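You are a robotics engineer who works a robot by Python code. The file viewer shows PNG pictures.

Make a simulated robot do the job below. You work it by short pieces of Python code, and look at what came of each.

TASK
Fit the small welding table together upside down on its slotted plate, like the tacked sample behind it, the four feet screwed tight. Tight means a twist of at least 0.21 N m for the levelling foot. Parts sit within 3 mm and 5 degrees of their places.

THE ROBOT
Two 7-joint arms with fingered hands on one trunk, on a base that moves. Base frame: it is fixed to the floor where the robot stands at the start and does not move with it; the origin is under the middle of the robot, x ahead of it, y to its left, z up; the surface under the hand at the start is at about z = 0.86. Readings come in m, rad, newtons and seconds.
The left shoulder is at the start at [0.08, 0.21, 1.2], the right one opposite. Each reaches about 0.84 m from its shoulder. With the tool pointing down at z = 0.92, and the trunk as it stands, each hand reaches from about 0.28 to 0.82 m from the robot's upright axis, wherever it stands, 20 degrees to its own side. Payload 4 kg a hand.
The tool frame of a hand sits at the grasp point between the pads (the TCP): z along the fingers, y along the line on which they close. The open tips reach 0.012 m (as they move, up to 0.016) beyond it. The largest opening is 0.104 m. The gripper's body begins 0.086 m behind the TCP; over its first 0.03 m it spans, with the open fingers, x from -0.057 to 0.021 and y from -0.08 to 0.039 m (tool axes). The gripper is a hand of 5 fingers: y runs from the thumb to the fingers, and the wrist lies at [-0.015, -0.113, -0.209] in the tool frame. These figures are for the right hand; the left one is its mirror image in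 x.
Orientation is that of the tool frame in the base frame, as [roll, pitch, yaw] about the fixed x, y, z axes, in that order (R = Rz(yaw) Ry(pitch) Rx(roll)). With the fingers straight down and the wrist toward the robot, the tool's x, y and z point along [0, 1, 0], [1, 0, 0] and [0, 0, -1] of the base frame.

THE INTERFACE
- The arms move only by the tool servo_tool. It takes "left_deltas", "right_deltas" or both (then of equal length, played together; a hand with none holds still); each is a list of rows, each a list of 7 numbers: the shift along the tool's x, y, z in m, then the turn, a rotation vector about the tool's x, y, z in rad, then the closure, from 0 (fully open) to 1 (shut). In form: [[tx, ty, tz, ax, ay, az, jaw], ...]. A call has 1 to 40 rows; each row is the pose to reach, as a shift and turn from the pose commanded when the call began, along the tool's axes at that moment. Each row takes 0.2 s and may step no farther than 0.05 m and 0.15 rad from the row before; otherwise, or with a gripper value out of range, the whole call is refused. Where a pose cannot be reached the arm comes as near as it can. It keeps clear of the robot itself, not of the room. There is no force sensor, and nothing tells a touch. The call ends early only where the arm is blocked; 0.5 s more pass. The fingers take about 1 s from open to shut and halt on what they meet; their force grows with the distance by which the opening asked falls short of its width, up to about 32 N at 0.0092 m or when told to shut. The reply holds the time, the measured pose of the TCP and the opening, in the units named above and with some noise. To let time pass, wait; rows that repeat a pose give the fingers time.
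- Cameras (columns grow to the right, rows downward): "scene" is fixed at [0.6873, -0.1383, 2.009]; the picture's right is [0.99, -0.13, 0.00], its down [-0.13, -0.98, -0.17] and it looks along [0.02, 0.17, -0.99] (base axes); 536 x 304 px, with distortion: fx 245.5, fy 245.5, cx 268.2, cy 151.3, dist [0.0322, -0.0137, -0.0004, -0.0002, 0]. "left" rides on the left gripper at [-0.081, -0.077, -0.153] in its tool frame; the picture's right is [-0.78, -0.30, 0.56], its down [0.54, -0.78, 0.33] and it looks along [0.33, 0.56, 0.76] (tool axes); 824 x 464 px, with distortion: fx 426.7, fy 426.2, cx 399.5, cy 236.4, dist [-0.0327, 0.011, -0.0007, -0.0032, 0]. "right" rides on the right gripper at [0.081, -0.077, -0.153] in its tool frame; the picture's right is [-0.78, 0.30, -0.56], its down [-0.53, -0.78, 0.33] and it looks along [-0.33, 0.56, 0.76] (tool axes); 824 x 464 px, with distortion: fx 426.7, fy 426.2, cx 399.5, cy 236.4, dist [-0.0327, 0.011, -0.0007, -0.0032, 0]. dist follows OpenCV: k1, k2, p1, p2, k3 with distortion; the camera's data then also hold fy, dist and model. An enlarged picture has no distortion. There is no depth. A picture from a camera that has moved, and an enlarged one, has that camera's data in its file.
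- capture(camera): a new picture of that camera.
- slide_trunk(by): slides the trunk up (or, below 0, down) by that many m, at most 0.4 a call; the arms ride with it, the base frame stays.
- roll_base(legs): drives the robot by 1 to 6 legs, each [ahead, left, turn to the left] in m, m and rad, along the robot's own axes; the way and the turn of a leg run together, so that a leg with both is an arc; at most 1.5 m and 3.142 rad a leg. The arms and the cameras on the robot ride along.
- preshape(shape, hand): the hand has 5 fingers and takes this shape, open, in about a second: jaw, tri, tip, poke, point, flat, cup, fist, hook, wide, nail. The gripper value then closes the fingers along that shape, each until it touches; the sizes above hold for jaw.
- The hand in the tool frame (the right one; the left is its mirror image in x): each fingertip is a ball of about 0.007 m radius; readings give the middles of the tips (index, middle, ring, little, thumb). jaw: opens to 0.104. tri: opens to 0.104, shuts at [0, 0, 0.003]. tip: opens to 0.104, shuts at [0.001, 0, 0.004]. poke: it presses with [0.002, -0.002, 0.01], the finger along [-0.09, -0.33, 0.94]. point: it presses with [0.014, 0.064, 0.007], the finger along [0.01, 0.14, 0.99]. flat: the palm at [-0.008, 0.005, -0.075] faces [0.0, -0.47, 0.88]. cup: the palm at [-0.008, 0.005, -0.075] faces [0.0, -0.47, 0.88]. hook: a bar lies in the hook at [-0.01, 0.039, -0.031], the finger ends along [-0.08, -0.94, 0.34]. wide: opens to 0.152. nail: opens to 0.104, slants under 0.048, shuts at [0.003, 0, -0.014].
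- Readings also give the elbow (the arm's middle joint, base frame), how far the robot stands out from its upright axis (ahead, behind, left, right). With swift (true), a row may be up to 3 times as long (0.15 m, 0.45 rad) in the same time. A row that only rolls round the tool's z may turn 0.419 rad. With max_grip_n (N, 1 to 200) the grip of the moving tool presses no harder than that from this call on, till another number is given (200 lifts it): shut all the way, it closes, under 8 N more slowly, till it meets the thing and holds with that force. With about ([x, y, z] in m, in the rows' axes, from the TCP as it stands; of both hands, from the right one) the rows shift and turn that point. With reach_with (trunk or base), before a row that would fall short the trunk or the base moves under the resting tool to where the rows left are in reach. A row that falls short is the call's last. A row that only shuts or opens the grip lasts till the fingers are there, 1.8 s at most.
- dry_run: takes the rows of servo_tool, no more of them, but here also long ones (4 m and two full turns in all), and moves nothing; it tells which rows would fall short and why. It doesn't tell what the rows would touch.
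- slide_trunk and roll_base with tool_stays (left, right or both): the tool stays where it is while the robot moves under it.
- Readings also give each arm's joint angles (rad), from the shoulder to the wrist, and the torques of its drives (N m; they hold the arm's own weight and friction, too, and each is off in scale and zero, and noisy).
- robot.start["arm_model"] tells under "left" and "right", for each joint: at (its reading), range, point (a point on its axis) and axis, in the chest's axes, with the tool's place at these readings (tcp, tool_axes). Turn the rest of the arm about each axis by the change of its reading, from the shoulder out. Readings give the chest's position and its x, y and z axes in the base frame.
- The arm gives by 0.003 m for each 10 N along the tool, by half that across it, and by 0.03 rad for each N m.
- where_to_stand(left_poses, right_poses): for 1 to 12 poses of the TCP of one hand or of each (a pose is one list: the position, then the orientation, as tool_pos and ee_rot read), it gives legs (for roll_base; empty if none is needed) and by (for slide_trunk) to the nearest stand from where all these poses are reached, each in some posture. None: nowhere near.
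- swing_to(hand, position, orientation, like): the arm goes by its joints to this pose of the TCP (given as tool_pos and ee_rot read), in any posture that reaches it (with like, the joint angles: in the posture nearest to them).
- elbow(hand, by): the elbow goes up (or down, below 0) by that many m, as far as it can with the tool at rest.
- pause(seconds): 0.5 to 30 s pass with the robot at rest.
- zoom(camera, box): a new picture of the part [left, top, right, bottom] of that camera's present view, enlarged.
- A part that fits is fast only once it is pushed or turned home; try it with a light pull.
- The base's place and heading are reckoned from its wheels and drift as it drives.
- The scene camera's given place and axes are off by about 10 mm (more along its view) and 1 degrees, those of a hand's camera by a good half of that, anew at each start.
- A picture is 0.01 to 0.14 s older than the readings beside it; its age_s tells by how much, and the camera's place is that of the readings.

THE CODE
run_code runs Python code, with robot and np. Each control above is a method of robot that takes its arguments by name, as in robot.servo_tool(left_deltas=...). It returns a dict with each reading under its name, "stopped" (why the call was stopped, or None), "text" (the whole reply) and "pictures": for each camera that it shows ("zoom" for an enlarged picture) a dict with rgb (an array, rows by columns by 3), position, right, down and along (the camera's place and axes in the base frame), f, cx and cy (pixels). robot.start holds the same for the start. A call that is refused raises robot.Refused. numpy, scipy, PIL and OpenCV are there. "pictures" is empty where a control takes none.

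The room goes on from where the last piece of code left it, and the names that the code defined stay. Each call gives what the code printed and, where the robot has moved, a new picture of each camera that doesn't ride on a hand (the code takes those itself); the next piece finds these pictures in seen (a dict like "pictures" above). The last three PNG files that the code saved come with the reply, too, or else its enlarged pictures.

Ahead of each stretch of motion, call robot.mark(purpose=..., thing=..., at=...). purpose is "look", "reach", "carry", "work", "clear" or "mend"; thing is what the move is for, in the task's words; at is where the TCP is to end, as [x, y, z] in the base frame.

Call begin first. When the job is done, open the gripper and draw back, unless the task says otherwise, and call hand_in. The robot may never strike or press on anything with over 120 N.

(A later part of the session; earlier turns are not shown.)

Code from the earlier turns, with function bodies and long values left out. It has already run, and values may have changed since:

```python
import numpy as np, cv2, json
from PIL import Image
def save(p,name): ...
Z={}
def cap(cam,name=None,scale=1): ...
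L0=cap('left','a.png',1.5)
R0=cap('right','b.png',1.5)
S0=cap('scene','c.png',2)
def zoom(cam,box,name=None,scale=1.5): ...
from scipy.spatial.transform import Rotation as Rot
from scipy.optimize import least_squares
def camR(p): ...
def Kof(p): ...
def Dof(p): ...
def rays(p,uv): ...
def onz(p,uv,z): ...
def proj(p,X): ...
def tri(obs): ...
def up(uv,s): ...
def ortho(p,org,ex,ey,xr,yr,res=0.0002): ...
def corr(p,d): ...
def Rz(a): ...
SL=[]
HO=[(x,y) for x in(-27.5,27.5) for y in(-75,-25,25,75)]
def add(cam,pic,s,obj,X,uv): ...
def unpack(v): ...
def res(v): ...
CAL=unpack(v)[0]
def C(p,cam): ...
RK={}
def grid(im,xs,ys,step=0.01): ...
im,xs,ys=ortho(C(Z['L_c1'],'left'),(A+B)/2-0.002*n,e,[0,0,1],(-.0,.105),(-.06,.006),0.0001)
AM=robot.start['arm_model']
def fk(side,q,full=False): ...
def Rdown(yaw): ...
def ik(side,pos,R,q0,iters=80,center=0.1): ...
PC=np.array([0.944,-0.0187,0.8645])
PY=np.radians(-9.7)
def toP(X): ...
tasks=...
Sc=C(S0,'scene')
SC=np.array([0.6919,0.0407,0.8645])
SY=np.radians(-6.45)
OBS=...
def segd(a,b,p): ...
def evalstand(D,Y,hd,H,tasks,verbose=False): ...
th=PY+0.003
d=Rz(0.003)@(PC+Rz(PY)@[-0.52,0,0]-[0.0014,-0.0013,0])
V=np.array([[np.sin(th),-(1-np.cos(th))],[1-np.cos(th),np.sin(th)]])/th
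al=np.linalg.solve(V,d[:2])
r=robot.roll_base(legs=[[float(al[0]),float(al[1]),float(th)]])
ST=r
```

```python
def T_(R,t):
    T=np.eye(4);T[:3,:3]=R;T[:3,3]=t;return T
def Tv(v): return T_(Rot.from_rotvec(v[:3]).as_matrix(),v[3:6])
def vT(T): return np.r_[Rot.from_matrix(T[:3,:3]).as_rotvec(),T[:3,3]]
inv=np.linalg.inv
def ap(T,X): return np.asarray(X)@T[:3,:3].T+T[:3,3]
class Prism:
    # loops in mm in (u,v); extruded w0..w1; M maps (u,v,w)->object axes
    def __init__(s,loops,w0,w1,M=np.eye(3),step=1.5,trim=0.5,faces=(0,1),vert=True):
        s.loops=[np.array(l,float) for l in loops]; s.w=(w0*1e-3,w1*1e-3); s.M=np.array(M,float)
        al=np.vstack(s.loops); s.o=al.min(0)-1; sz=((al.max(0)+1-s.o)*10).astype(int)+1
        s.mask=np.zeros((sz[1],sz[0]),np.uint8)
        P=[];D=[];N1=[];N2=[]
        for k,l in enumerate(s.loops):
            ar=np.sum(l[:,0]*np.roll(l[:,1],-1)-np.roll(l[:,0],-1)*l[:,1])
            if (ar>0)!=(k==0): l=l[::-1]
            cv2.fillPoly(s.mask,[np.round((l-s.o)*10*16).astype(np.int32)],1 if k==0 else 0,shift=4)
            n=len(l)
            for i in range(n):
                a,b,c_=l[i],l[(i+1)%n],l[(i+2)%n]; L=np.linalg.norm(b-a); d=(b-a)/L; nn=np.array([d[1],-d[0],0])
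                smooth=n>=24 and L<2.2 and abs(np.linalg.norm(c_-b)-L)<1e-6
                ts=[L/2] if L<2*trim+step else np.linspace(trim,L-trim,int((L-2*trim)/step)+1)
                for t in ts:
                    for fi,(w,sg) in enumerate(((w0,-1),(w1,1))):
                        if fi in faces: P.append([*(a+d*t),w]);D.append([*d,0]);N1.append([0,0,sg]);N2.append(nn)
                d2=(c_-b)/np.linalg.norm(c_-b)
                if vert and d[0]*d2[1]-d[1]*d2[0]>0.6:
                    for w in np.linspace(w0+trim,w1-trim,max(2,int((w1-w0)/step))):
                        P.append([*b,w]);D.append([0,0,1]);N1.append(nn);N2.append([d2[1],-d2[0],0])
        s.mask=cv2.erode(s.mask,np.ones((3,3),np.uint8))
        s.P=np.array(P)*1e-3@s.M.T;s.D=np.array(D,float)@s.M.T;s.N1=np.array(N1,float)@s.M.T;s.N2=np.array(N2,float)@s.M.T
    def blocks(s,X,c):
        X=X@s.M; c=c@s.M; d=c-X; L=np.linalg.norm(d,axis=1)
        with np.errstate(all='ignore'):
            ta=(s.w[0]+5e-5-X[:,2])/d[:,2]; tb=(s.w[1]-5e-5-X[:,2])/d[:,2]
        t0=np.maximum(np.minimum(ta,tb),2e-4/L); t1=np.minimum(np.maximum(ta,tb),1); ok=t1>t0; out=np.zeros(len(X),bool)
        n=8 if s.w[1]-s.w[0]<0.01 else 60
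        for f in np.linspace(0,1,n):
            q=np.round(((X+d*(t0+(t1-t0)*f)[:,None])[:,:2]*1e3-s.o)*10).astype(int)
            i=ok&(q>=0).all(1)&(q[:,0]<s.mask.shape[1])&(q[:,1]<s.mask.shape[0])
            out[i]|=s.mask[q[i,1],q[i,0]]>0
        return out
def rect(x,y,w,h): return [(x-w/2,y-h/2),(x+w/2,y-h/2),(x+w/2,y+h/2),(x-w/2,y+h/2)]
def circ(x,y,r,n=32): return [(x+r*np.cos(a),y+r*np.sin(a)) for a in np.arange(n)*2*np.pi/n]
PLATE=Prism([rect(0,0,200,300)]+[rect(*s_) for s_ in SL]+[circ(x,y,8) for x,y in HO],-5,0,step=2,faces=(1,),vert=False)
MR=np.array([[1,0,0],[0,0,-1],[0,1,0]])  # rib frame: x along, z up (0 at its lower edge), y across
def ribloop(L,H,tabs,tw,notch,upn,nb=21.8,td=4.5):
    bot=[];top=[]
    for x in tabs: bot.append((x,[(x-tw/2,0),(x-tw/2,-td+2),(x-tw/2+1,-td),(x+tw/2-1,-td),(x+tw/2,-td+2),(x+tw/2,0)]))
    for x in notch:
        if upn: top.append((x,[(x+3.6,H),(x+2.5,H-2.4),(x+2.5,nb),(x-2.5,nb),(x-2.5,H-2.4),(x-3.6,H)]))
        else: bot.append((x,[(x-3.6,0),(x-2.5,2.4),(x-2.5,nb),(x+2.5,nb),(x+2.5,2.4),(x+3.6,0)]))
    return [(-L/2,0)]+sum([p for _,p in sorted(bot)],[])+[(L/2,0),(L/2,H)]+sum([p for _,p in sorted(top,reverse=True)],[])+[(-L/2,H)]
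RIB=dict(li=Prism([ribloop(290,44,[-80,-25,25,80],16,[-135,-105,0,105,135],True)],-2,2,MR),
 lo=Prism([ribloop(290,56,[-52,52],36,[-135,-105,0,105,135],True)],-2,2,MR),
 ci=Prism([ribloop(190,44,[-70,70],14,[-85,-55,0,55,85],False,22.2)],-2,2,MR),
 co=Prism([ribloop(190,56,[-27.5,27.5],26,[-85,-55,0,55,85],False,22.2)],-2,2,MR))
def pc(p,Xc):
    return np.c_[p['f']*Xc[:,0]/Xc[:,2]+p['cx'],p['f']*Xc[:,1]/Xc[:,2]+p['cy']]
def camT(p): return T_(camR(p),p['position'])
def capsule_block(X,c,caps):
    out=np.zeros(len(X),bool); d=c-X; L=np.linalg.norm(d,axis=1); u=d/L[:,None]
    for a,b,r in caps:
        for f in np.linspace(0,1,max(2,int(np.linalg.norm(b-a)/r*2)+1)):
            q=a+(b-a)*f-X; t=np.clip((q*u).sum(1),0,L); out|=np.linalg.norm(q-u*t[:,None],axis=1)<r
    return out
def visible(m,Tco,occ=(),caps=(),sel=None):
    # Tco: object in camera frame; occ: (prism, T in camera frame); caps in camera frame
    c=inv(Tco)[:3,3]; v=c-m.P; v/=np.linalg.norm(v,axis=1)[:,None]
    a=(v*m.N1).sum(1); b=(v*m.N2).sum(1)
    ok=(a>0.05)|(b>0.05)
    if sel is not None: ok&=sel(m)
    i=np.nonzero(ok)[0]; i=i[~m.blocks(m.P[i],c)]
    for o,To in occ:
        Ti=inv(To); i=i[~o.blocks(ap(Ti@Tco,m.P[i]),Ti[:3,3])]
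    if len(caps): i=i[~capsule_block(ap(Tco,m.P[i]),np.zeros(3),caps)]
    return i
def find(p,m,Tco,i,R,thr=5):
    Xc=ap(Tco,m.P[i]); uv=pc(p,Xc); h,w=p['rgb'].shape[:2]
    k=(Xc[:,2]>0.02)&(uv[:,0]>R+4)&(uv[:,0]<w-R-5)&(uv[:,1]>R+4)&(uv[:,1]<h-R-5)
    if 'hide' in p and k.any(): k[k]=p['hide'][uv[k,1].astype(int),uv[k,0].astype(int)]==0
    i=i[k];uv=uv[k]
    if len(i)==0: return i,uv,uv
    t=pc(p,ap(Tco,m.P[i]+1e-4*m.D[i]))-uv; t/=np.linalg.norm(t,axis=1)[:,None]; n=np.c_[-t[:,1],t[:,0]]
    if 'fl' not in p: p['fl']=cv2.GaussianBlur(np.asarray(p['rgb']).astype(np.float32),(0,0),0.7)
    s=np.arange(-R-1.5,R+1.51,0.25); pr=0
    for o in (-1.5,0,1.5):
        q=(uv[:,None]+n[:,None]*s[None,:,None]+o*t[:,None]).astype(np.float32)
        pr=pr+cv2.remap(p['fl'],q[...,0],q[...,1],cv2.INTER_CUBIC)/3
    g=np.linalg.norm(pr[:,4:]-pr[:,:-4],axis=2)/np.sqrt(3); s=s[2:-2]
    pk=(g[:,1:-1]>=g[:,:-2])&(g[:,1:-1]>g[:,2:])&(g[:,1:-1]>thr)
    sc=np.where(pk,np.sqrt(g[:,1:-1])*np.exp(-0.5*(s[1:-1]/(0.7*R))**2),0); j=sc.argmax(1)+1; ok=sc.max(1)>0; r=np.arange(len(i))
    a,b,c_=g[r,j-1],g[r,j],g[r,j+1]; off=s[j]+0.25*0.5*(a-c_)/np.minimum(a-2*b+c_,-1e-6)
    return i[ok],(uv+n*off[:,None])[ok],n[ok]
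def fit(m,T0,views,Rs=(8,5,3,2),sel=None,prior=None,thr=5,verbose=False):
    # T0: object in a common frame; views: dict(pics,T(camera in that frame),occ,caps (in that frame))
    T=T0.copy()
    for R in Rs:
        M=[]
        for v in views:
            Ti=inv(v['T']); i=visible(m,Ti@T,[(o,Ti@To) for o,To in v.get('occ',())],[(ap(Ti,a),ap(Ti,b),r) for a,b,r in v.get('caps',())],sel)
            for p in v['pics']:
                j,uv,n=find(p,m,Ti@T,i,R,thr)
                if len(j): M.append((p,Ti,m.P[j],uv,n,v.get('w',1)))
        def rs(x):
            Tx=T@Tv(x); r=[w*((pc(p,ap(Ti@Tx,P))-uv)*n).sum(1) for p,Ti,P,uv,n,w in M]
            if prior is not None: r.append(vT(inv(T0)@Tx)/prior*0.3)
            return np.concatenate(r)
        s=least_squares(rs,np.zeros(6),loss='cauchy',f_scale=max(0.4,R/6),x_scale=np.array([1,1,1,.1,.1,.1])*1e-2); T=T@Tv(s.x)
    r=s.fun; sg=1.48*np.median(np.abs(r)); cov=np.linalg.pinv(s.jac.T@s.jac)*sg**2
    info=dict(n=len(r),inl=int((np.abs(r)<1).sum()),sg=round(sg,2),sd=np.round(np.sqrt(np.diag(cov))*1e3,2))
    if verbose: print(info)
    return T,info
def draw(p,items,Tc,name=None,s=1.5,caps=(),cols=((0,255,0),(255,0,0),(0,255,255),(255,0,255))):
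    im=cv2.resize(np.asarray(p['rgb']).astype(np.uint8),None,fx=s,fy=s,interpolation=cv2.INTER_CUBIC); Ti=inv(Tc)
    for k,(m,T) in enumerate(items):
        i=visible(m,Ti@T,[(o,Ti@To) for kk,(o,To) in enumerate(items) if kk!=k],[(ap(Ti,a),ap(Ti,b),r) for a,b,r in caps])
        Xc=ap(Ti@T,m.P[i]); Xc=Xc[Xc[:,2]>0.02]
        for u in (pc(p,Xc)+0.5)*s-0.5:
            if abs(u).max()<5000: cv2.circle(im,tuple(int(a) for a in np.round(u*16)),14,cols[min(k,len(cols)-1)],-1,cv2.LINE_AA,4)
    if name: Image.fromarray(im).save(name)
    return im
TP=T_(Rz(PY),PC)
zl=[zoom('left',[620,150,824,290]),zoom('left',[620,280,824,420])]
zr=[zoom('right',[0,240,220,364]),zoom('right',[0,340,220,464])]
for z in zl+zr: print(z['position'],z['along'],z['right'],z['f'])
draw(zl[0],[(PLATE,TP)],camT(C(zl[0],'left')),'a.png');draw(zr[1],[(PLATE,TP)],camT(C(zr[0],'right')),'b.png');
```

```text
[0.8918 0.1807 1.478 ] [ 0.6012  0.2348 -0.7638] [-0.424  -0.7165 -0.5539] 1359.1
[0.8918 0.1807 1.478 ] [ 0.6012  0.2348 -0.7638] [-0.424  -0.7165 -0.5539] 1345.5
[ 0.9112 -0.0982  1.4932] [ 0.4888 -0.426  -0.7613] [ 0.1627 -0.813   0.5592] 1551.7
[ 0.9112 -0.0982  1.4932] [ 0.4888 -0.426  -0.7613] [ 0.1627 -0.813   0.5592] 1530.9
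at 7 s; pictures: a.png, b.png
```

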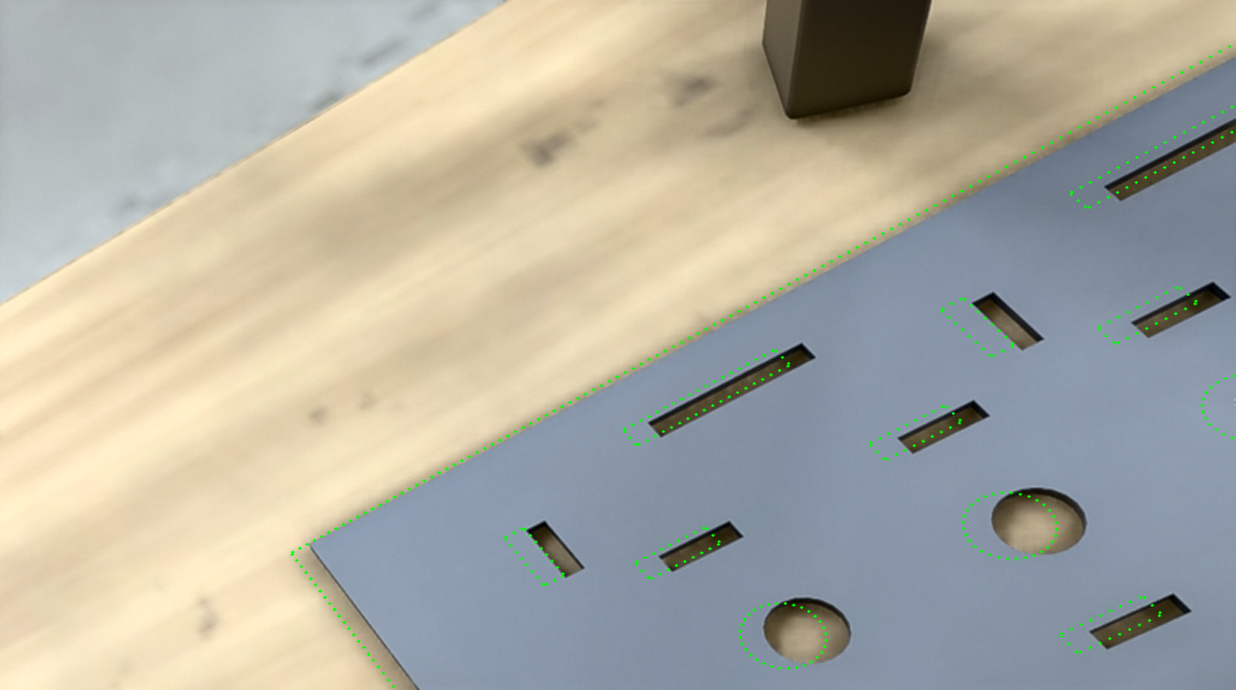

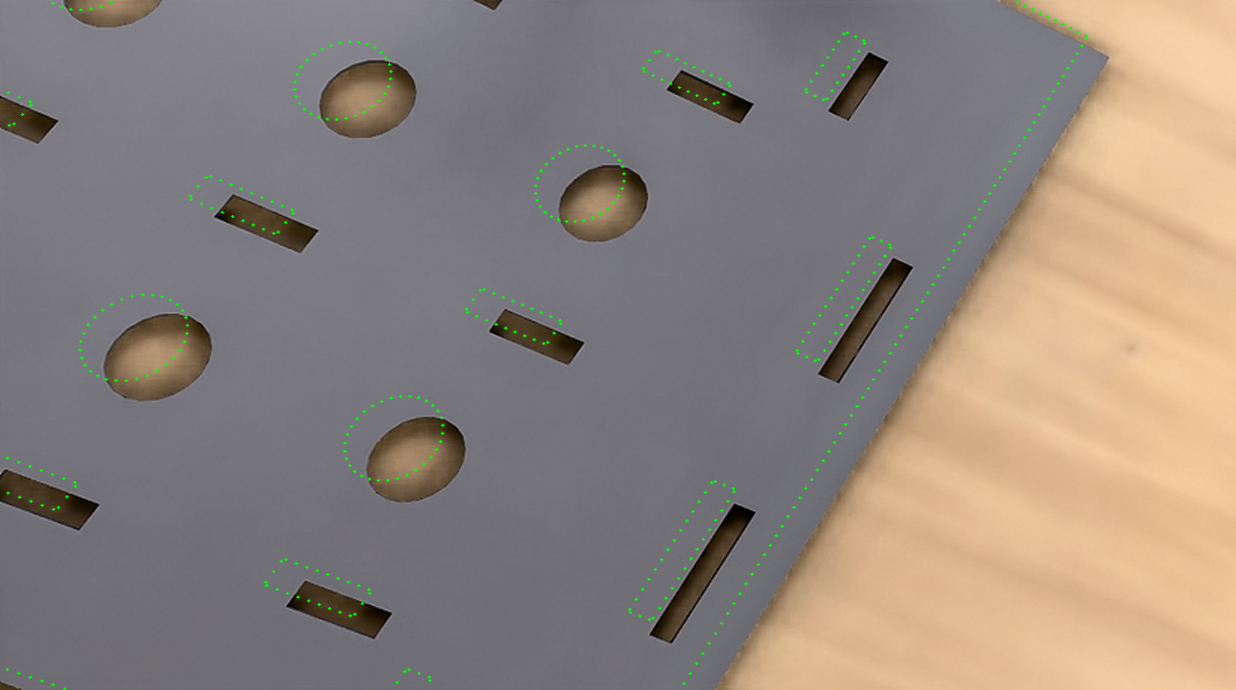

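```python
def coarse(m,T0,v,rng=0.008,step=0.0005,sel=None,axes=None):
    Ti=inv(v['T']); Tco=Ti@T0
    i=visible(m,Tco,[(o,Ti@To) for o,To in v.get('occ',())],[(ap(Ti,a),ap(Ti,b),r) for a,b,r in v.get('caps',())],sel)
    Xc=ap(Tco,m.P[i]); k=Xc[:,2]>0.02; i=i[k]; Xc=Xc[k]
    if axes is None:
        d=Xc.mean(0)/np.linalg.norm(Xc.mean(0)); e1=np.cross([0,1,0],d); e1/=np.linalg.norm(e1); e2=np.cross(d,e1)
    else: e1,e2=Tco[:3,axes[0]],Tco[:3,axes[1]]
    ds=np.arange(-rng,rng+1e-9,step); S=np.zeros((len(ds),len(ds)))
    for p in v['pics']:
        g=cv2.GaussianBlur(np.asarray(p['rgb']).astype(np.float32),(0,0),1.5)
        gx=cv2.Sobel(g,cv2.CV_32F,1,0)/8; gy=cv2.Sobel(g,cv2.CV_32F,0,1)/8
        if 'hide' in p: gx[p['hide']>0]=0; gy[p['hide']>0]=0
        uv=pc(p,Xc); t=pc(p,Xc+1e-4*m.D[i]@Tco[:3,:3].T)-uv; t/=np.linalg.norm(t,axis=1)[:,None]; h,w=g.shape[:2]
        for a,da in enumerate(ds):
            for b,db in enumerate(ds):
                q=np.round(pc(p,Xc+da*e1+db*e2)).astype(int); k=(q[:,0]>=0)&(q[:,0]<w)&(q[:,1]>=0)&(q[:,1]<h); q=q[k]
                gn=np.linalg.norm(-gx[q[:,1],q[:,0]]*t[k,1:2]+gy[q[:,1],q[:,0]]*t[k,0:1],axis=1)
                S[a,b]+=np.minimum(gn,10).sum()
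    a,b=np.unravel_index(S.argmax(),S.shape); Tco=Tco.copy(); Tco[:3,3]+=ds[a]*e1+ds[b]*e2
    return v['T']@Tco
def pr(T,ref=None):
    if ref is not None: T=inv(ref)@T
    return 'mm %s deg %s'%(np.round(T[:3,3]*1e3,2),np.round(Rot.from_matrix(T[:3,:3]).as_euler('xyz',degrees=True),2))
def toolT(r,side): return T_(Rot.from_euler('xyz',r[side+'_ee_rot']).as_matrix(),r[side+'_tool_pos'])
HE=[]  # (camera, nominal camera pose, plate in camera frame)
for cam,pics in (('left',zl),('right',zr),('scene',[Z['S_pl1'],Z['S_pl2']])):
    v=dict(pics=pics,T=camT(C(pics[0],cam)))
    T=coarse(PLATE,TP,v,0.009,0.0006); T,info=fit(PLATE,T,[v],Rs=(8,6,4,3,2,2)); print(cam,pr(T,TP),info)
    HE.append((cam,camT(pics[0]),inv(v['T'])@T))
    draw(pics[0],[(PLATE,T)],v['T'],cam+'.png',1.5 if cam!='scene' else 2.3)
for s_,p in (('left',zl[0]),('right',zr[0])): print(pr(camT(p),toolT(ST,s_)))
for s_,p in (('left',L0),('right',R0)): print(pr(camT(p),toolT(robot.start,s_)))
r=robot.capture(camera='left'); print(r['text'])
```

```text
left mm [-2.55 -3.75  2.46] deg [ 0.36 -0.   -0.56] {'n': 715, 'inl': 713, 'sg': np.float64(0.26), 'sd': array([0.5 , 0.68, 0.1 , 0.01, 0.01, 0.07])}
right mm [-1.35 -6.13  3.04] deg [-0.11  0.37 -0.44] {'n': 838, 'inl': 838, 'sg': np.float64(0.25), 'sd': array([0.56, 0.81, 0.09, 0.01, 0.01, 0.07])}
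scene mm [-0.52 -0.31  2.19] deg [-0.06  0.13  0.02] {'n': 2014, 'inl': 2007, 'sg': np.float64(0.22), 'sd': array([0.5 , 0.5 , 0.11, 0.02, 0.01, 0.1 ])}
mm [ -82.7   -75.63 -152.97] deg [  23.71  -33.78 -159.26]
mm [  82.13  -75.81 -153.67] deg [ 23.53  33.95 159.08]
mm [ -82.36  -76.38 -153.28] deg [  23.59  -33.73 -159.19]
mm [  80.78  -76.21 -153.72] deg [ 23.59  33.82 159.04]
taken
at 7 s; pictures: left.png, right.png, scene.png
```

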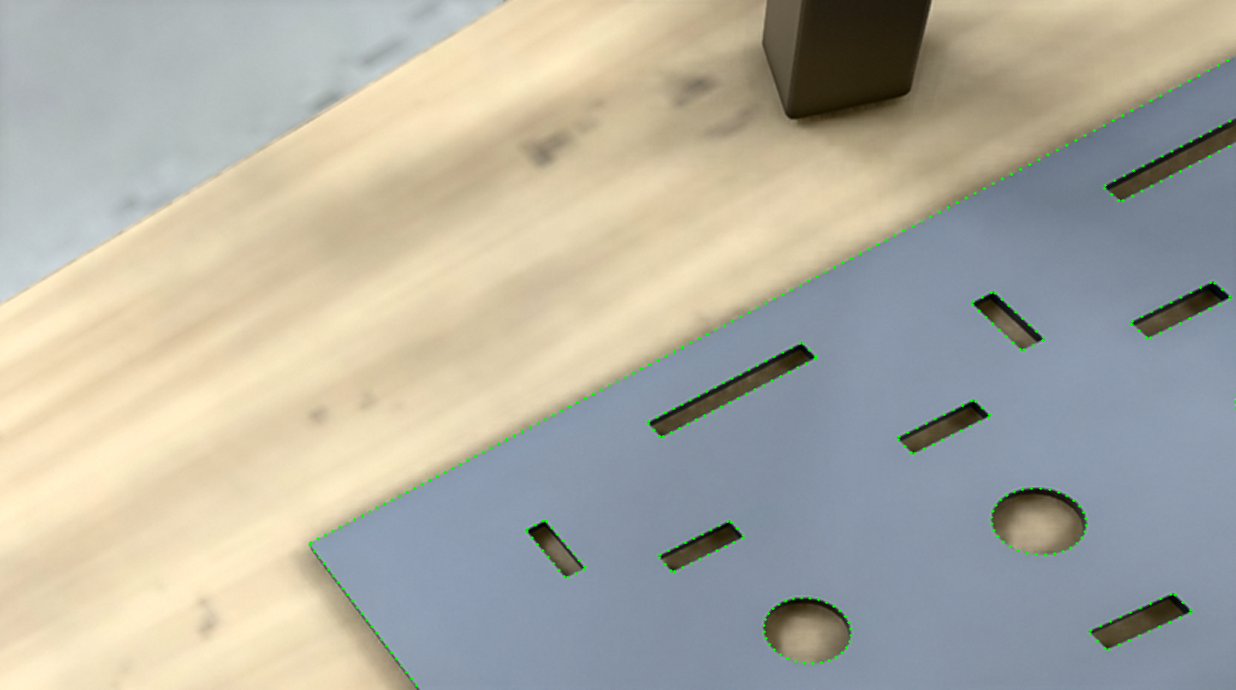

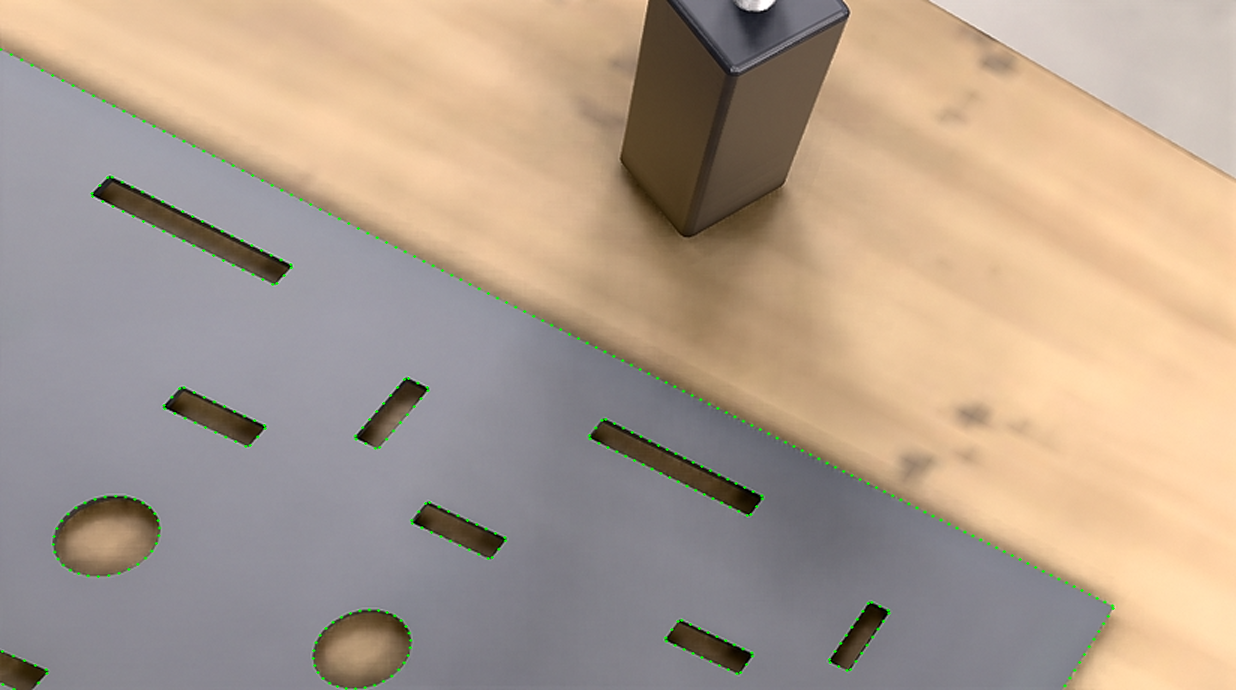

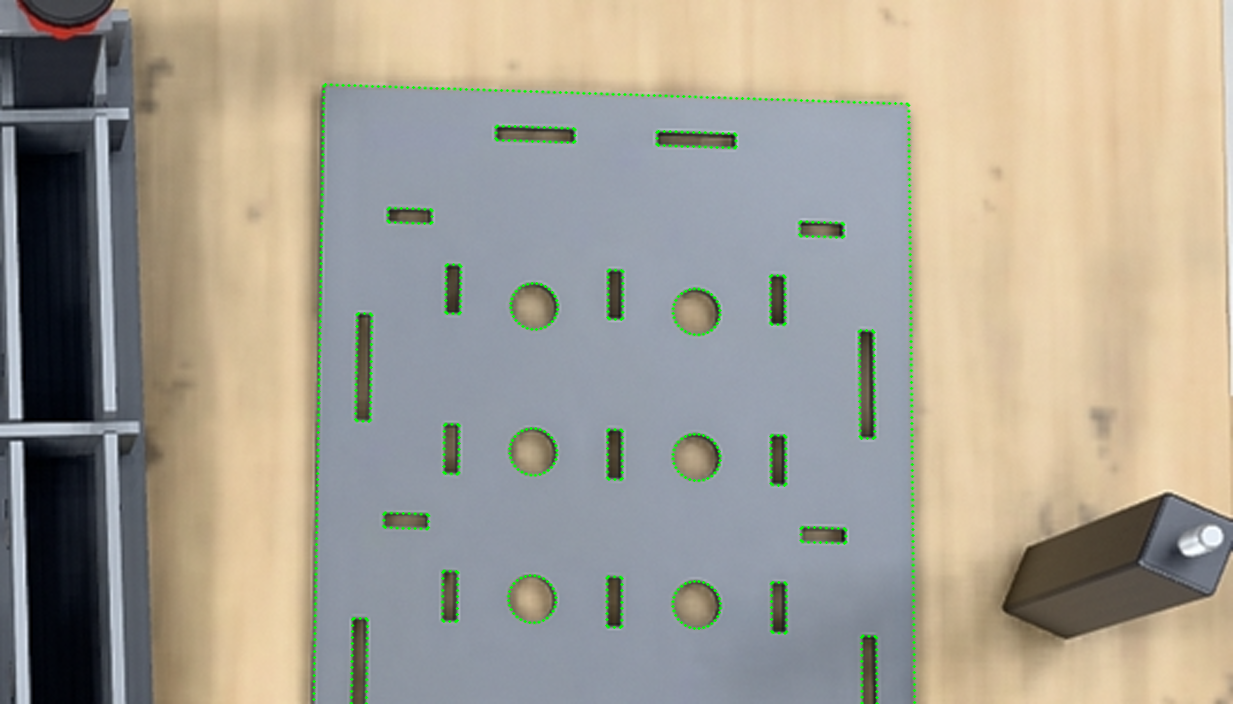

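```python
from scipy.spatial.transform import Slerp
def Tt(x=0,y=0,z=0): return T_(np.eye(3),[x,y,z])
def Trot(ax,deg): return T_(Rot.from_euler(ax,deg,degrees=True).as_matrix(),[0,0,0])
# W: the plate's frame at the start. Scene camera in W from the plate, levelled with the sample's plate
TWs=inv(HE[2][2])
vs=dict(pics=[Z['S_sa1'],Z['S_sa2']],T=TWs)
TS0=inv(TP)@T_(Rz(SY),SC)
selS=lambda m:(np.abs(np.abs(m.P[:,0])-0.0275)<0.009)&(np.abs(m.P[:,1])<0.09)|(m.P[:,1]<-0.1499)|((np.abs(m.P[:,0])>0.0999)&(m.P[:,1]<0.09))
TS,info=fit(PLATE,coarse(PLATE,TS0,vs,0.003,sel=selS),[vs],Rs=(3,2,2),sel=selS); print('sample in W',pr(TS),info)
MN={'left':[inv(toolT(ST,'left'))@camT(zl[0]),inv(toolT(robot.start,'left'))@camT(L0)],'right':[inv(toolT(ST,'right'))@camT(zr[0]),inv(toolT(robot.start,'right'))@camT(R0)]}
def avgT(Ts): return T_(Rot.from_matrix([T[:3,:3] for T in Ts]).mean().as_matrix(),np.mean([T[:3,3] for T in Ts],0))
MNOM={s_:avgT(MN[s_]) for s_ in MN}
CMD={'left':camT(zl[0])@inv(MNOM['left']),'right':camT(zr[0])@inv(MNOM['right'])}; JAW={'left':0.,'right':0.}
def mkpath(T0,j0,wps,v=0.045,w=0.13,acc=0.016,blend=0.04,vend=None):
    Ts=[T0]+[a for a,_ in wps]; js=[j0]+[b for _,b in wps]
    for i in range(1,len(js)):
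        if js[i] is None: js[i]=js[i-1]
    P=np.array([T[:3,3] for T in Ts]); Rr=Rot.from_matrix([T[:3,:3] for T in Ts])
    seg=[max(np.linalg.norm(P[i+1]-P[i]),(Rr[i].inv()*Rr[i+1]).magnitude()*v/w,1e-6) for i in range(len(P)-1)]
    S=np.r_[0,np.cumsum(seg)]; sl=Slerp(S,Rr)
    def lin(s): return np.array([np.interp(s,S,P[:,k]) for k in range(3)])
    def at(s):
        p=lin(s)
        for i in range(1,len(P)-1):
            b=min(blend,seg[i-1]/2,seg[i]/2)
            if abs(s-S[i])<b:
                t=(s-S[i]+b)/(2*b); p=(1-t)**2*lin(S[i]-b)+2*t*(1-t)*P[i]+t*t*lin(S[i]+b)
        return T_(sl([min(s,S[-1])]).as_matrix()[0],p),float(np.interp(s,S,js))
    n=1
    while True:
        k=np.arange(n); st=np.minimum(np.minimum((k+0.6)*acc,(n-k-0.4)*(vend or acc)),v)
        if st.sum()>=S[-1]: break
        n+=1
    return [at(s) for s in np.cumsum(st)*S[-1]/st.sum()]
def rows_of(side,seq):
    Ti=inv(CMD[side]); out=[]
    for T,j in seq:
        x=vT(Ti@T); out.append([float(a) for a in (*x[3:],*x[:3],min(1,max(0,j)))])
    return out
def play(seqs,quiet=False,**kw):
    global ST
    n=max(len(s) for s in seqs.values()); seqs={k:list(s)+[s[-1]]*(n-len(s)) for k,s in seqs.items()}
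    for a in range(0,n,40):
        r=robot.servo_tool(**{k+'_deltas':rows_of(k,s[a:a+40]) for k,s in seqs.items()},**kw); ST=r
        for k,s in seqs.items(): CMD[k],JAW[k]=s[a:a+40][-1]
        if r['stopped']: print('STOPPED',r['stopped']); print(r['text']); break
    if not quiet:
        for k in seqs: print('t',r['time'],k,'rows',n,'err',pr(toolT(r,k),CMD[k]),'open',r[k+'_gripper_width'],'elbowW',np.round(ap(inv(TBW),r[k+'_elbow']),3),'q',r[k+'_joint angles'],'chest',r['chest position'][2])
    return r
def go(side,wps,**kw): return mkpath(CMD[side],JAW[side],wps,**kw)
def Wp(x,y,z,yaw=0): return T_(Rdown(np.radians(yaw)),[x,y,z])
TBW=TP@Tt(-0.002,-0.0048,0.0027)@Trot('z',-0.5)
def dry(side,seq):
    r=robot.dry_run(**{side+'_deltas':rows_of(side,seq[:40])}); print(r['text'])
# ribs in their racks, in W
RT={}
for nm,(A,B) in RK.items():
    ty={'l':'l','c':'c'}[nm[0]]+('o' if nm[1] in '24' else 'i'); H=0.056 if ty[1]=='o' else 0.044
    c0=toP((A+B)/2); T0=Tt(c0[0],c0[1],0.0075)@Trot('z',90)
    v=dict(pics=[Z['S_r1'],Z['S_r2']] if nm[0]=='l' else [Z['S_r3']],T=TWs)
    sel=lambda m:m.P[:,2]>H-1e-5
    T=coarse(RIB[ty],T0,v,0.003,0.0003,sel=sel,axes=(0,1))
    T,info=fit(RIB[ty],T,[v],Rs=(3,2,2),sel=sel,prior=np.array([1e-5,1e-5,1,1,1,1e-6])); RT[nm]=(ty,T); print(nm,ty,pr(T),info['sg'])
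sl=go('left',[(TBW@Wp(RT['l2'][1][0,3],RT['l2'][1][1,3]-0.0055,0.125),0.83)])
TRpark=Wp(0.07,-0.34,0.25,76)@Trot('x',-12)
sr=go('right',[(TBW@TRpark,0)])
print(len(sl),len(sr)); dry('left',sl); dry('right',sr)
cam=TRpark@MNOM['right']; print(cam[:3,3]); 
pp=dict(f=426.7,cx=399.5,cy=236.4); print(pc(pp,ap(inv(cam),np.array([[.1,.15,0],[-.1,.15,0],[.1,-.15,0],[-.1,-.15,0],[0,0,0.05],[0,.135,.06]]))))
```

```text
sample in W mm [-258.01   16.06   -0.04] deg [-0.01  0.21  3.19] {'n': 798, 'inl': 784, 'sg': np.float64(0.16), 'sd': array([0.97, 1.5 , 0.11, 0.01, 0.01, 0.08])}
l1 li mm [-348.82  410.02    7.5 ] deg [ 0.    0.   89.88] 0.1
l2 lo mm [-318.97  409.99    7.5 ] deg [ 0.    0.   89.88] 0.12
l3 li mm [-284.72  407.8     7.5 ] deg [ 0.    0.   89.88] 0.13
l4 lo mm [-258.95  409.97    7.5 ] deg [ 0.   0.  89.9] 0.37
l5 li mm [-229.07  409.95    7.5 ] deg [-0.    0.   89.88] 0.14
c1 ci mm [-148.99  410.06    7.5 ] deg [-0.    0.   89.92] 0.1
c2 co mm [-119.04  410.04    7.5 ] deg [-0.    0.   89.92] 0.08
c3 ci mm [-89.01 409.96   7.5 ] deg [ 0.    0.   89.91] 0.1
c4 co mm [-59.04 410.06   7.5 ] deg [ 0.    0.   89.91] 0.09
c5 ci mm [-29.04 410.11   7.5 ] deg [ 0.    0.   89.91] 0.12
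14 13
every row is in reach
left fingertips at the last pose, as now bent (base frame): [[0.753, 0.413, 0.991], [0.757, 0.43, 0.99], [0.761, 0.446, 0.994], [0.76, 0.462, 1.012], [0.638, 0.44, 0.991]]
every row is in reach
right fingertips at the last pose, as now bent (base frame): [[0.966, -0.316, 1.127], [0.982, -0.322, 1.126], [0.997, -0.33, 1.13], [1.008, -0.341, 1.148], [0.925, -0.423, 1.103]]
[-0.0348 -0.4234  0.3845]
[[309.9776  89.8573]
 [171.5489   9.3292]
 [280.8558 250.6335]
 [ 68.0138 173.8372]
 [237.1695  91.3405]
 [261.7212  24.3188]]
at 7 s; pictures: scene
```

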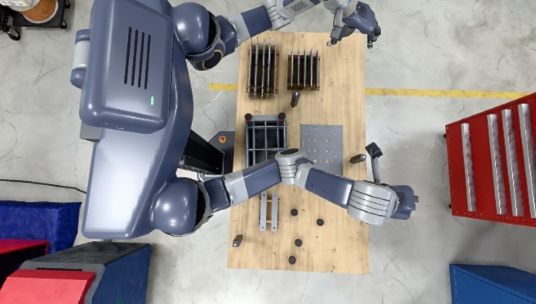

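```python
TRpark=Wp(0.07,-0.335,0.255,76)@Trot('x',-15)
sr=go('right',[(TBW@TRpark,0)])
robot.mark(purpose='reach',thing='outer long rib',at=[float(a) for a in sl[-1][0][:3,3]])
r=play({'left':sl,'right':sr})
L2=cap('left','a.png',1.5); R2=cap('right','b.png',1.5)
print(r['left_fingertips'])
for s_,p in (('left',L2),('right',R2)):
    MN[s_].append(inv(toolT(r,s_))@camT(p)); print(pr(camT(p)@inv(MNOM[s_]),CMD[s_]))
```

```text
t 10.9 left rows 14 err mm [-3.09 -0.89 -1.5 ] deg [-0.09 -0.06 -0.18] open 0.0179 elbowW [-0.434  0.133  0.232] q [1.606, -0.204, -0.044, 2.054, 0.66, -1.794, -1.4] chest 1.3902
t 10.9 right rows 14 err mm [ 3.14 -1.37 -0.78] deg [ 0.07  0.18 -0.23] open 0.1035 elbowW [-0.183 -0.3    0.385] q [0.408, 1.155, 0.559, 0.579, 0.374, -1.977, -1.791] chest 1.3902
[[-0.0063, 0.0155, 0.004], [0.0109, 0.0158, 0.0026], [0.0271, 0.0163, -0.0002], [0.043, 0.0199, -0.0123], [0.0004, -0.0159, 0.0033]]
mm [-2.71 -1.18 -0.44] deg [-0.11  0.01 -0.12]
mm [ 1.66 -1.87 -0.11] deg [-0.02  0.21 -0.16]
at 11 s; pictures: scene, a.png, b.png
```

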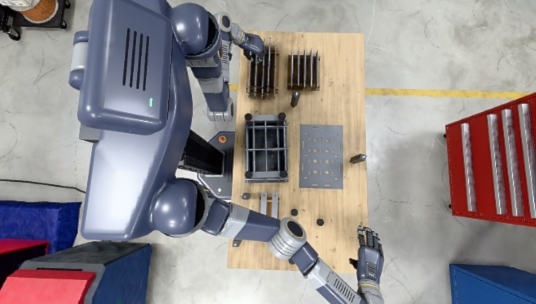

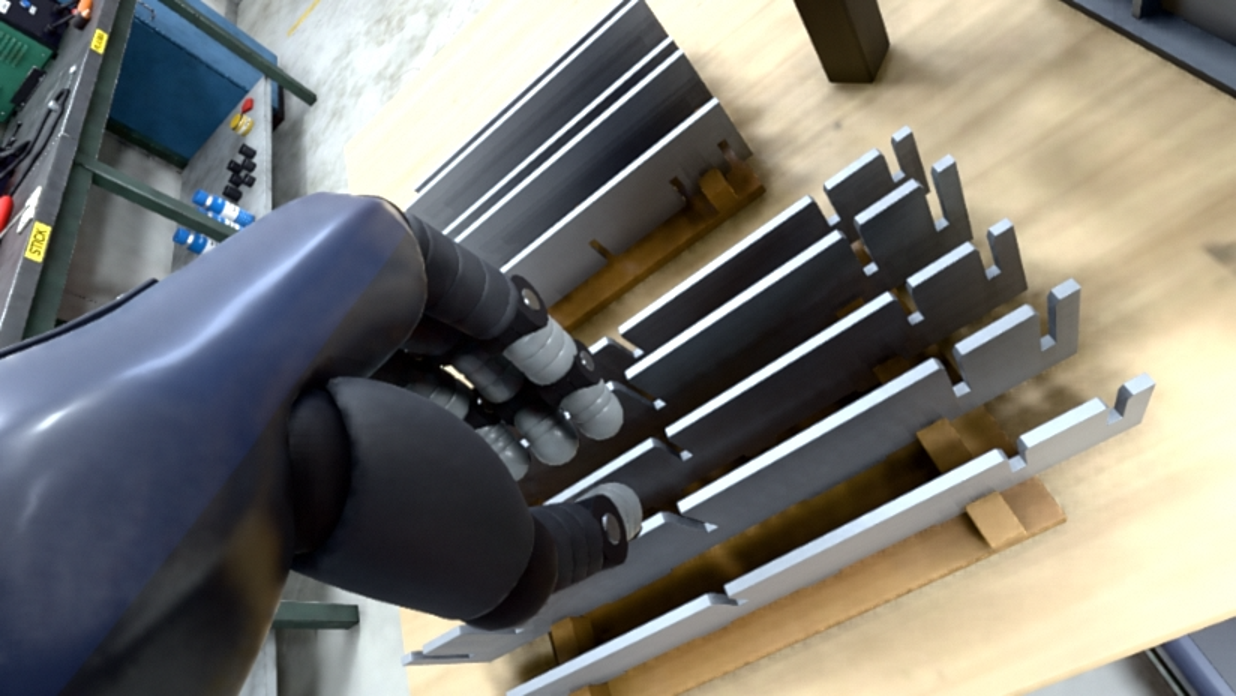

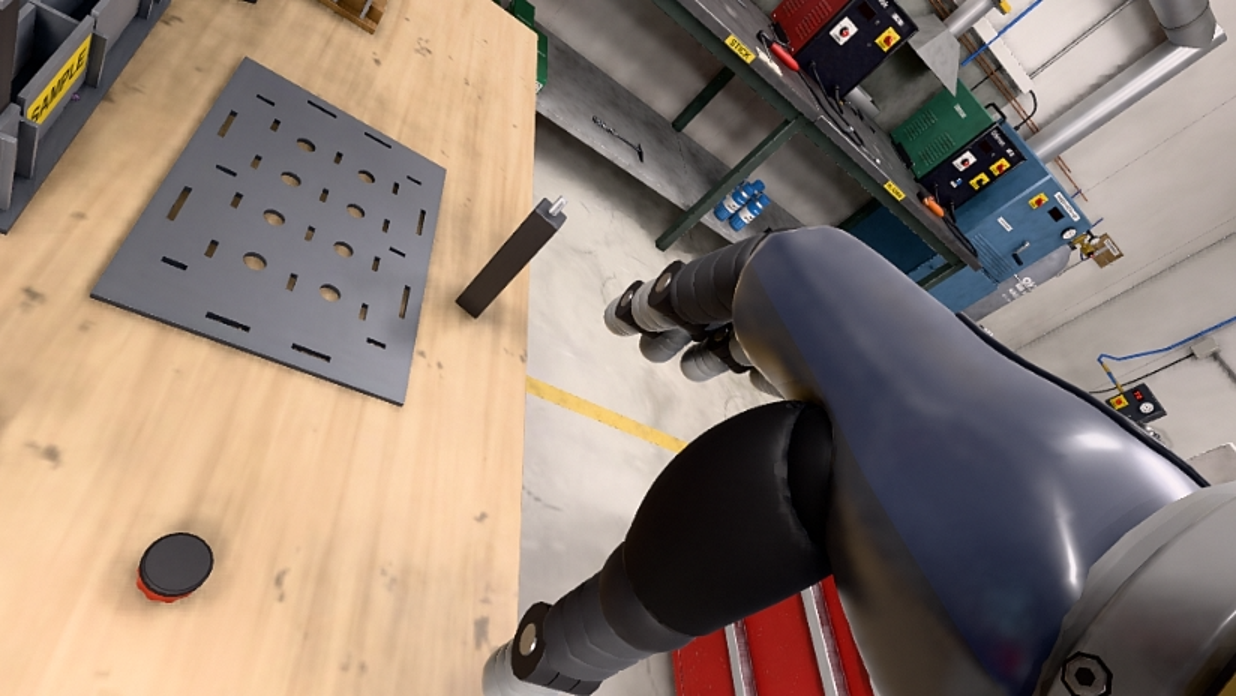

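```python
MNOM={s_:avgT(MN[s_]) for s_ in MN}
def toolnow(side,p=None):
    p=p or cap(side); return camT(p)@inv(MNOM[side])
CMD['left']=toolnow('left',L2); CMD['right']=toolnow('right',R2)
X={s_:Tv(CAL[s_]) for s_ in('left','right')}   # true camera = nominal @ X
def camW(side,p): return inv(TBW)@camT(p)@X[side]
zr=[zoom('right',[40,25,320,160]),zoom('right',[40,140,320,280])]
v=dict(pics=zr,T=camW('right',zr[0])); T=coarse(PLATE,np.eye(4),v,0.008,0.0006); T,info=fit(PLATE,T,[v],Rs=(8,6,4,3,2,2)); print('right',pr(T),info)
HE.append(('right',camT(zr[0]),inv(v['T'])@T)); TWr=inv(T)@v['T']
zl=[zoom('left',[430,170,790,372]),zoom('left',[250,262,610,464])]
Tc=camW('left',zl[0])
items=[(RIB[RT[k][0]],RT[k][1]) for k in('l2','l1','l3','l4','l5')]
draw(zl[0],items,Tc,'a.png');draw(zl[1],items,Tc,'b.png');
zf=zoom('left',[290,230,470,400],'c.png')
```

```text
right mm [ 1.93  0.29 -0.86] deg [-0.14  0.1   0.29] {'n': 1799, 'inl': 1799, 'sg': np.float64(0.2), 'sd': array([0.06, 0.11, 0.04, 0.  , 0.02, 0.01])}
at 11 s; pictures: a.png, b.png, c.png
```

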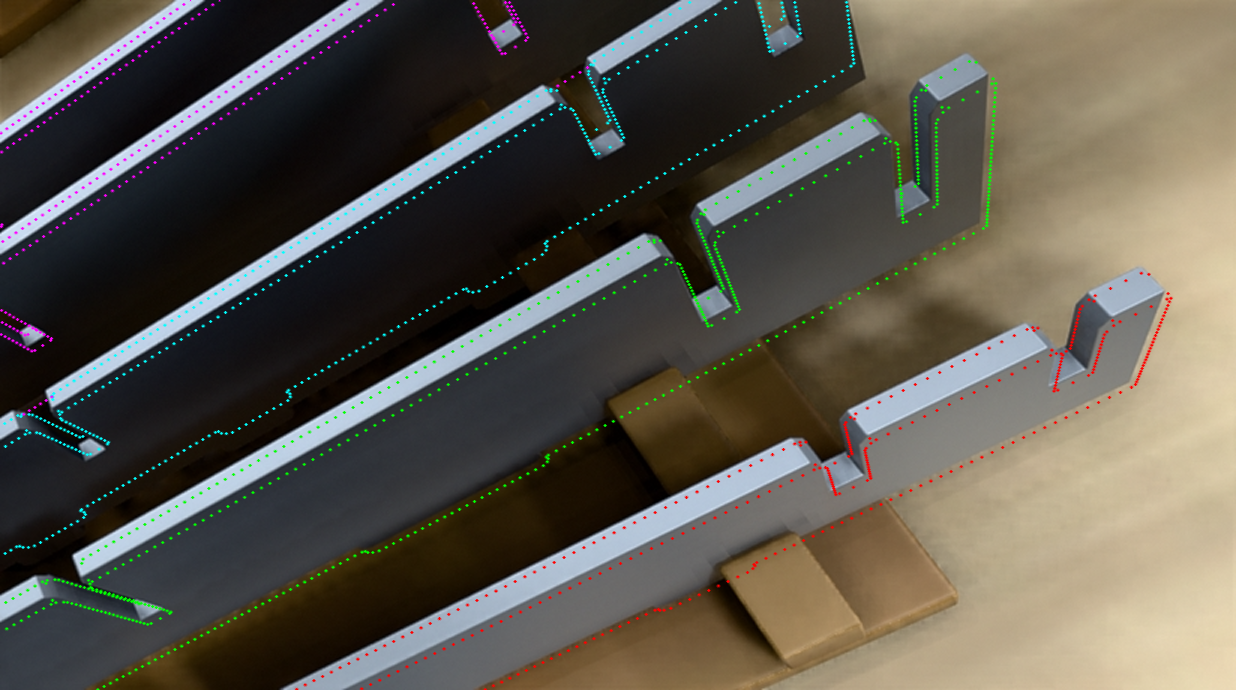

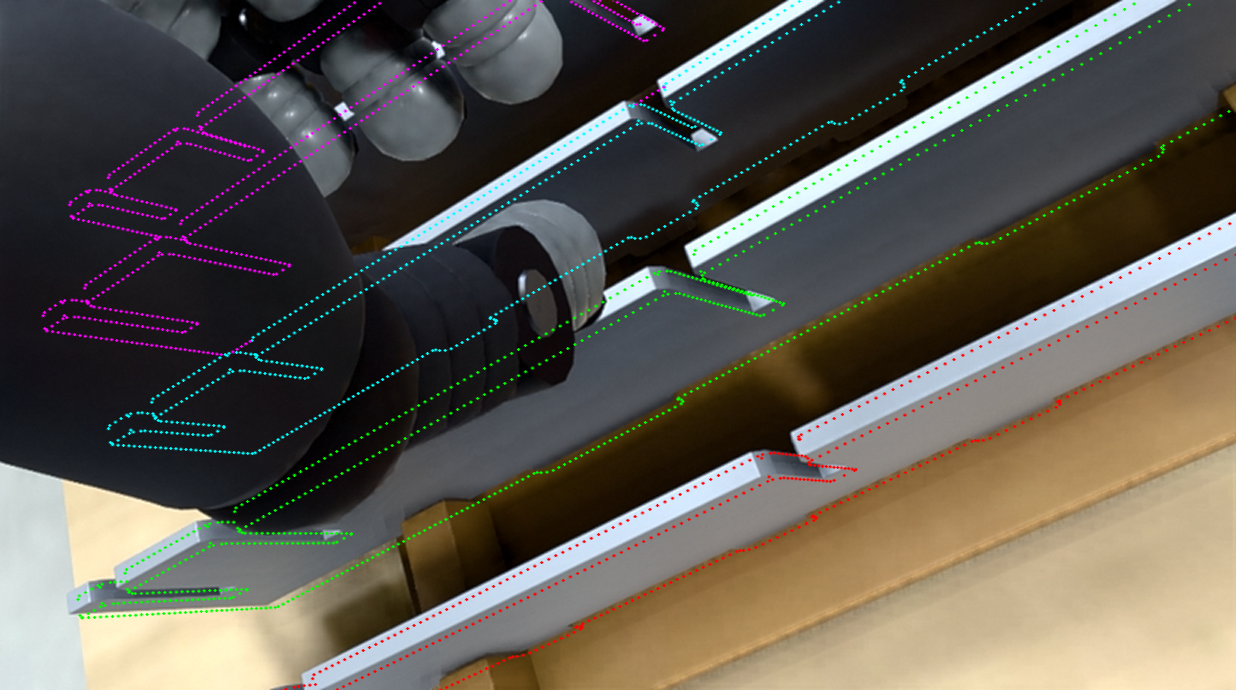

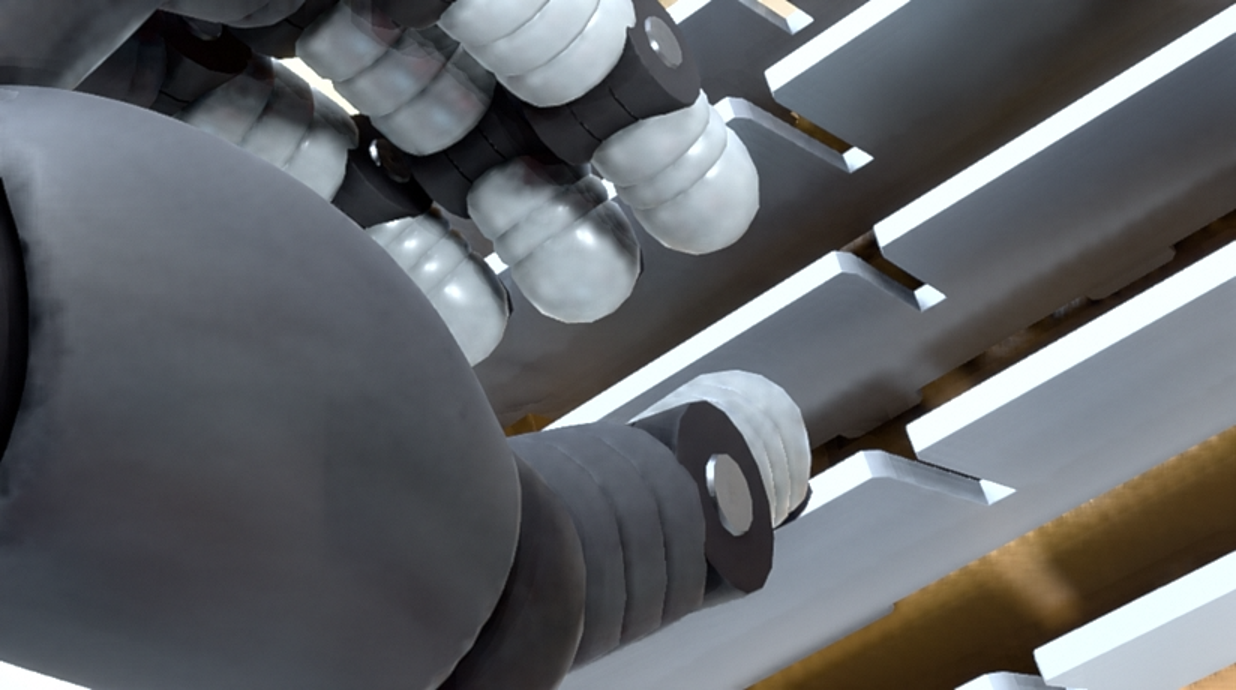

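```python
HANDPOLY={'left':np.array([(0,355),(285,195),(330,186),(392,190),(435,220),(540,277),(565,322),(604,357),(632,412),(628,450),(644,490),(650,537),(632,568),(560,604),(524,632),(475,636),(295,588),(245,696),(0,696)])/1.5}
def hide(p,side,poly=None):
    ref={'left':L0,'right':R0}[side]; poly=HANDPOLY[side] if poly is None else poly
    n=cv2.undistortPoints(np.asarray(poly,float).reshape(-1,1,2),Kof(ref),Dof(ref)).reshape(-1,2)
    m=np.zeros(p['rgb'].shape[:2],np.uint8); cv2.fillPoly(m,[np.round(n*p['f']+[p['cx'],p['cy']]).astype(np.int32)],1); p['hide']=m; return p
for p in zl: hide(p,'left')
FT={}
for k in ('l1','l2','l3','l4','l5'):
    ty,T0=RT[k]; occ=[(RIB[RT[j][0]],RT[j][1]) for j in('l1','l2','l3','l4','l5') if j!=k]
    sel=lambda m:m.P[:,2]>0.003
    v=dict(pics=zl,T=Tc,occ=occ); T=coarse(RIB[ty],T0,v,0.004,0.0004,sel=sel); T,info=fit(RIB[ty],T,[v],Rs=(6,4,3,2,2),sel=sel); FT[k]=T; print(k,pr(T),info)
draw(zl[0],[(RIB[RT[k][0]],FT[k]) for k in('l2','l1','l3','l4','l5')],Tc,'a.png')
# rectified face of l2
def face(p,Tc,T,xr,zr,y=None,res=0.00012,name='b.png'):
    q=dict(p); q['position']=Tc[:3,3]; q['right'],q['down'],q['along']=Tc[:3,:3].T
    if y is None: y=0.002*np.sign((inv(T)@Tc)[1,3])
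    im,xs,ys=ortho(q,ap(T,[0,y,0]),T[:3,0],T[:3,2],xr,zr,res); Image.fromarray(grid(im,xs,ys)).save(name)
face(zl[0],Tc,FT['l2'],(-.152,.01),(-.01,.062))
# fingertip balls
Tcam=MNOM['left']@X['left']; im=cv2.resize(zf['rgb'],None,fx=1.5,fy=1.5,interpolation=cv2.INTER_CUBIC)
for f_ in r['left_fingertips']:
    Xc=ap(inv(Tcam),np.array([f_])); u=(pc(zf,Xc)[0]+.5)*1.5-.5; cv2.circle(im,tuple(int(a) for a in u),int(1.5*zf['f']*0.0073/Xc[0,2]),(0,255,0),1)
Image.fromarray(im).save('c.png')
```

```text
l1 mm [-348.38  410.59    9.27] deg [ 0.32 -0.42 89.9 ] {'n': 538, 'inl': 510, 'sg': np.float64(0.33), 'sd': array([1.03, 0.88, 0.2 , 0.02, 0.04, 0.08])}
l2 mm [-318.27  410.5     9.38] deg [ 0.16 -0.23 89.87] {'n': 742, 'inl': 682, 'sg': np.float64(0.32), 'sd': array([0.5 , 0.3 , 0.1 , 0.01, 0.02, 0.03])}
l3 mm [-288.8   408.39    9.53] deg [ 6.21 -0.32 89.9 ] {'n': 391, 'inl': 379, 'sg': np.float64(0.18), 'sd': array([0.74, 0.41, 0.26, 0.01, 0.04, 0.03])}
l4 mm [-258.19  410.35    8.89] deg [ 0.3  -0.03 89.75] {'n': 164, 'inl': 158, 'sg': np.float64(0.17), 'sd': array([0.57, 1.85, 1.15, 0.05, 0.04, 0.07])}
Traceback (most recent call last):
  File "code25", line 11, in <module>
    v=dict(pics=zl,T=Tc,occ=occ); T=coarse(RIB[ty],T0,v,0.004,0.0004,sel=sel); T,info=fit(RIB[ty],T,[v],Rs=(6,4,3,2,2),sel=sel); FT[k]=T; print(k,pr(T),info)
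                                                                                      ~~~^^^^^^^^^^^^^^^^^^^^^^^^^^^^^^^^^^^^^^
  File "code20", line 109, in fit
    s=least_squares(rs,np.zeros(6),loss='cauchy',f_scale=max(0.4,R/6),x_scale=np.array([1,1,1,.1,.1,.1])*1e-2); T=T@Tv(s.x)
  File "code20", line 108, in rs
    return np.concatenate(r)
           ~~~~~~~~~~~~~~^^^
ValueError: need at least one array to concatenate
at 11 s; pictures: none, as the robot has not moved
```

```python
def face(p,Tc,T,xr,zr,y=None,res=0.00012,name='b.png'):
    q=dict(p); q['position']=Tc[:3,3]; q['right'],q['down'],q['along']=Tc[:3,:3].T
    if y is None: y=0.002*np.sign((inv(T)@Tc)[1,3])
    im,xs,ys=ortho(q,ap(T,[0,y,0]),T[:3,0],T[:3,2],xr,zr,res); Image.fromarray(grid(im,xs,ys)).save(name)
draw(zl[0],[(RIB[RT[k][0]],FT[k]) for k in('l2','l1','l3','l4')],Tc,'a.png')
face(zl[0],Tc,FT['l2'],(-.152,.01),(-.01,.062))
Tcam=MNOM['left']@X['left']; im=cv2.resize(zf['rgb'],None,fx=1.5,fy=1.5,interpolation=cv2.INTER_CUBIC)
for f_ in ST['left_fingertips']:
    Xc=ap(inv(Tcam),np.array([f_])); u=(pc(zf,Xc)[0]+.5)*1.5-.5; cv2.circle(im,tuple(int(a) for a in u),int(1.5*zf['f']*0.0073/Xc[0,2]),(0,255,0),1)
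Image.fromarray(im).save('c.png')
```

```text
at 11 s; pictures: a.png, b.png, c.png
```

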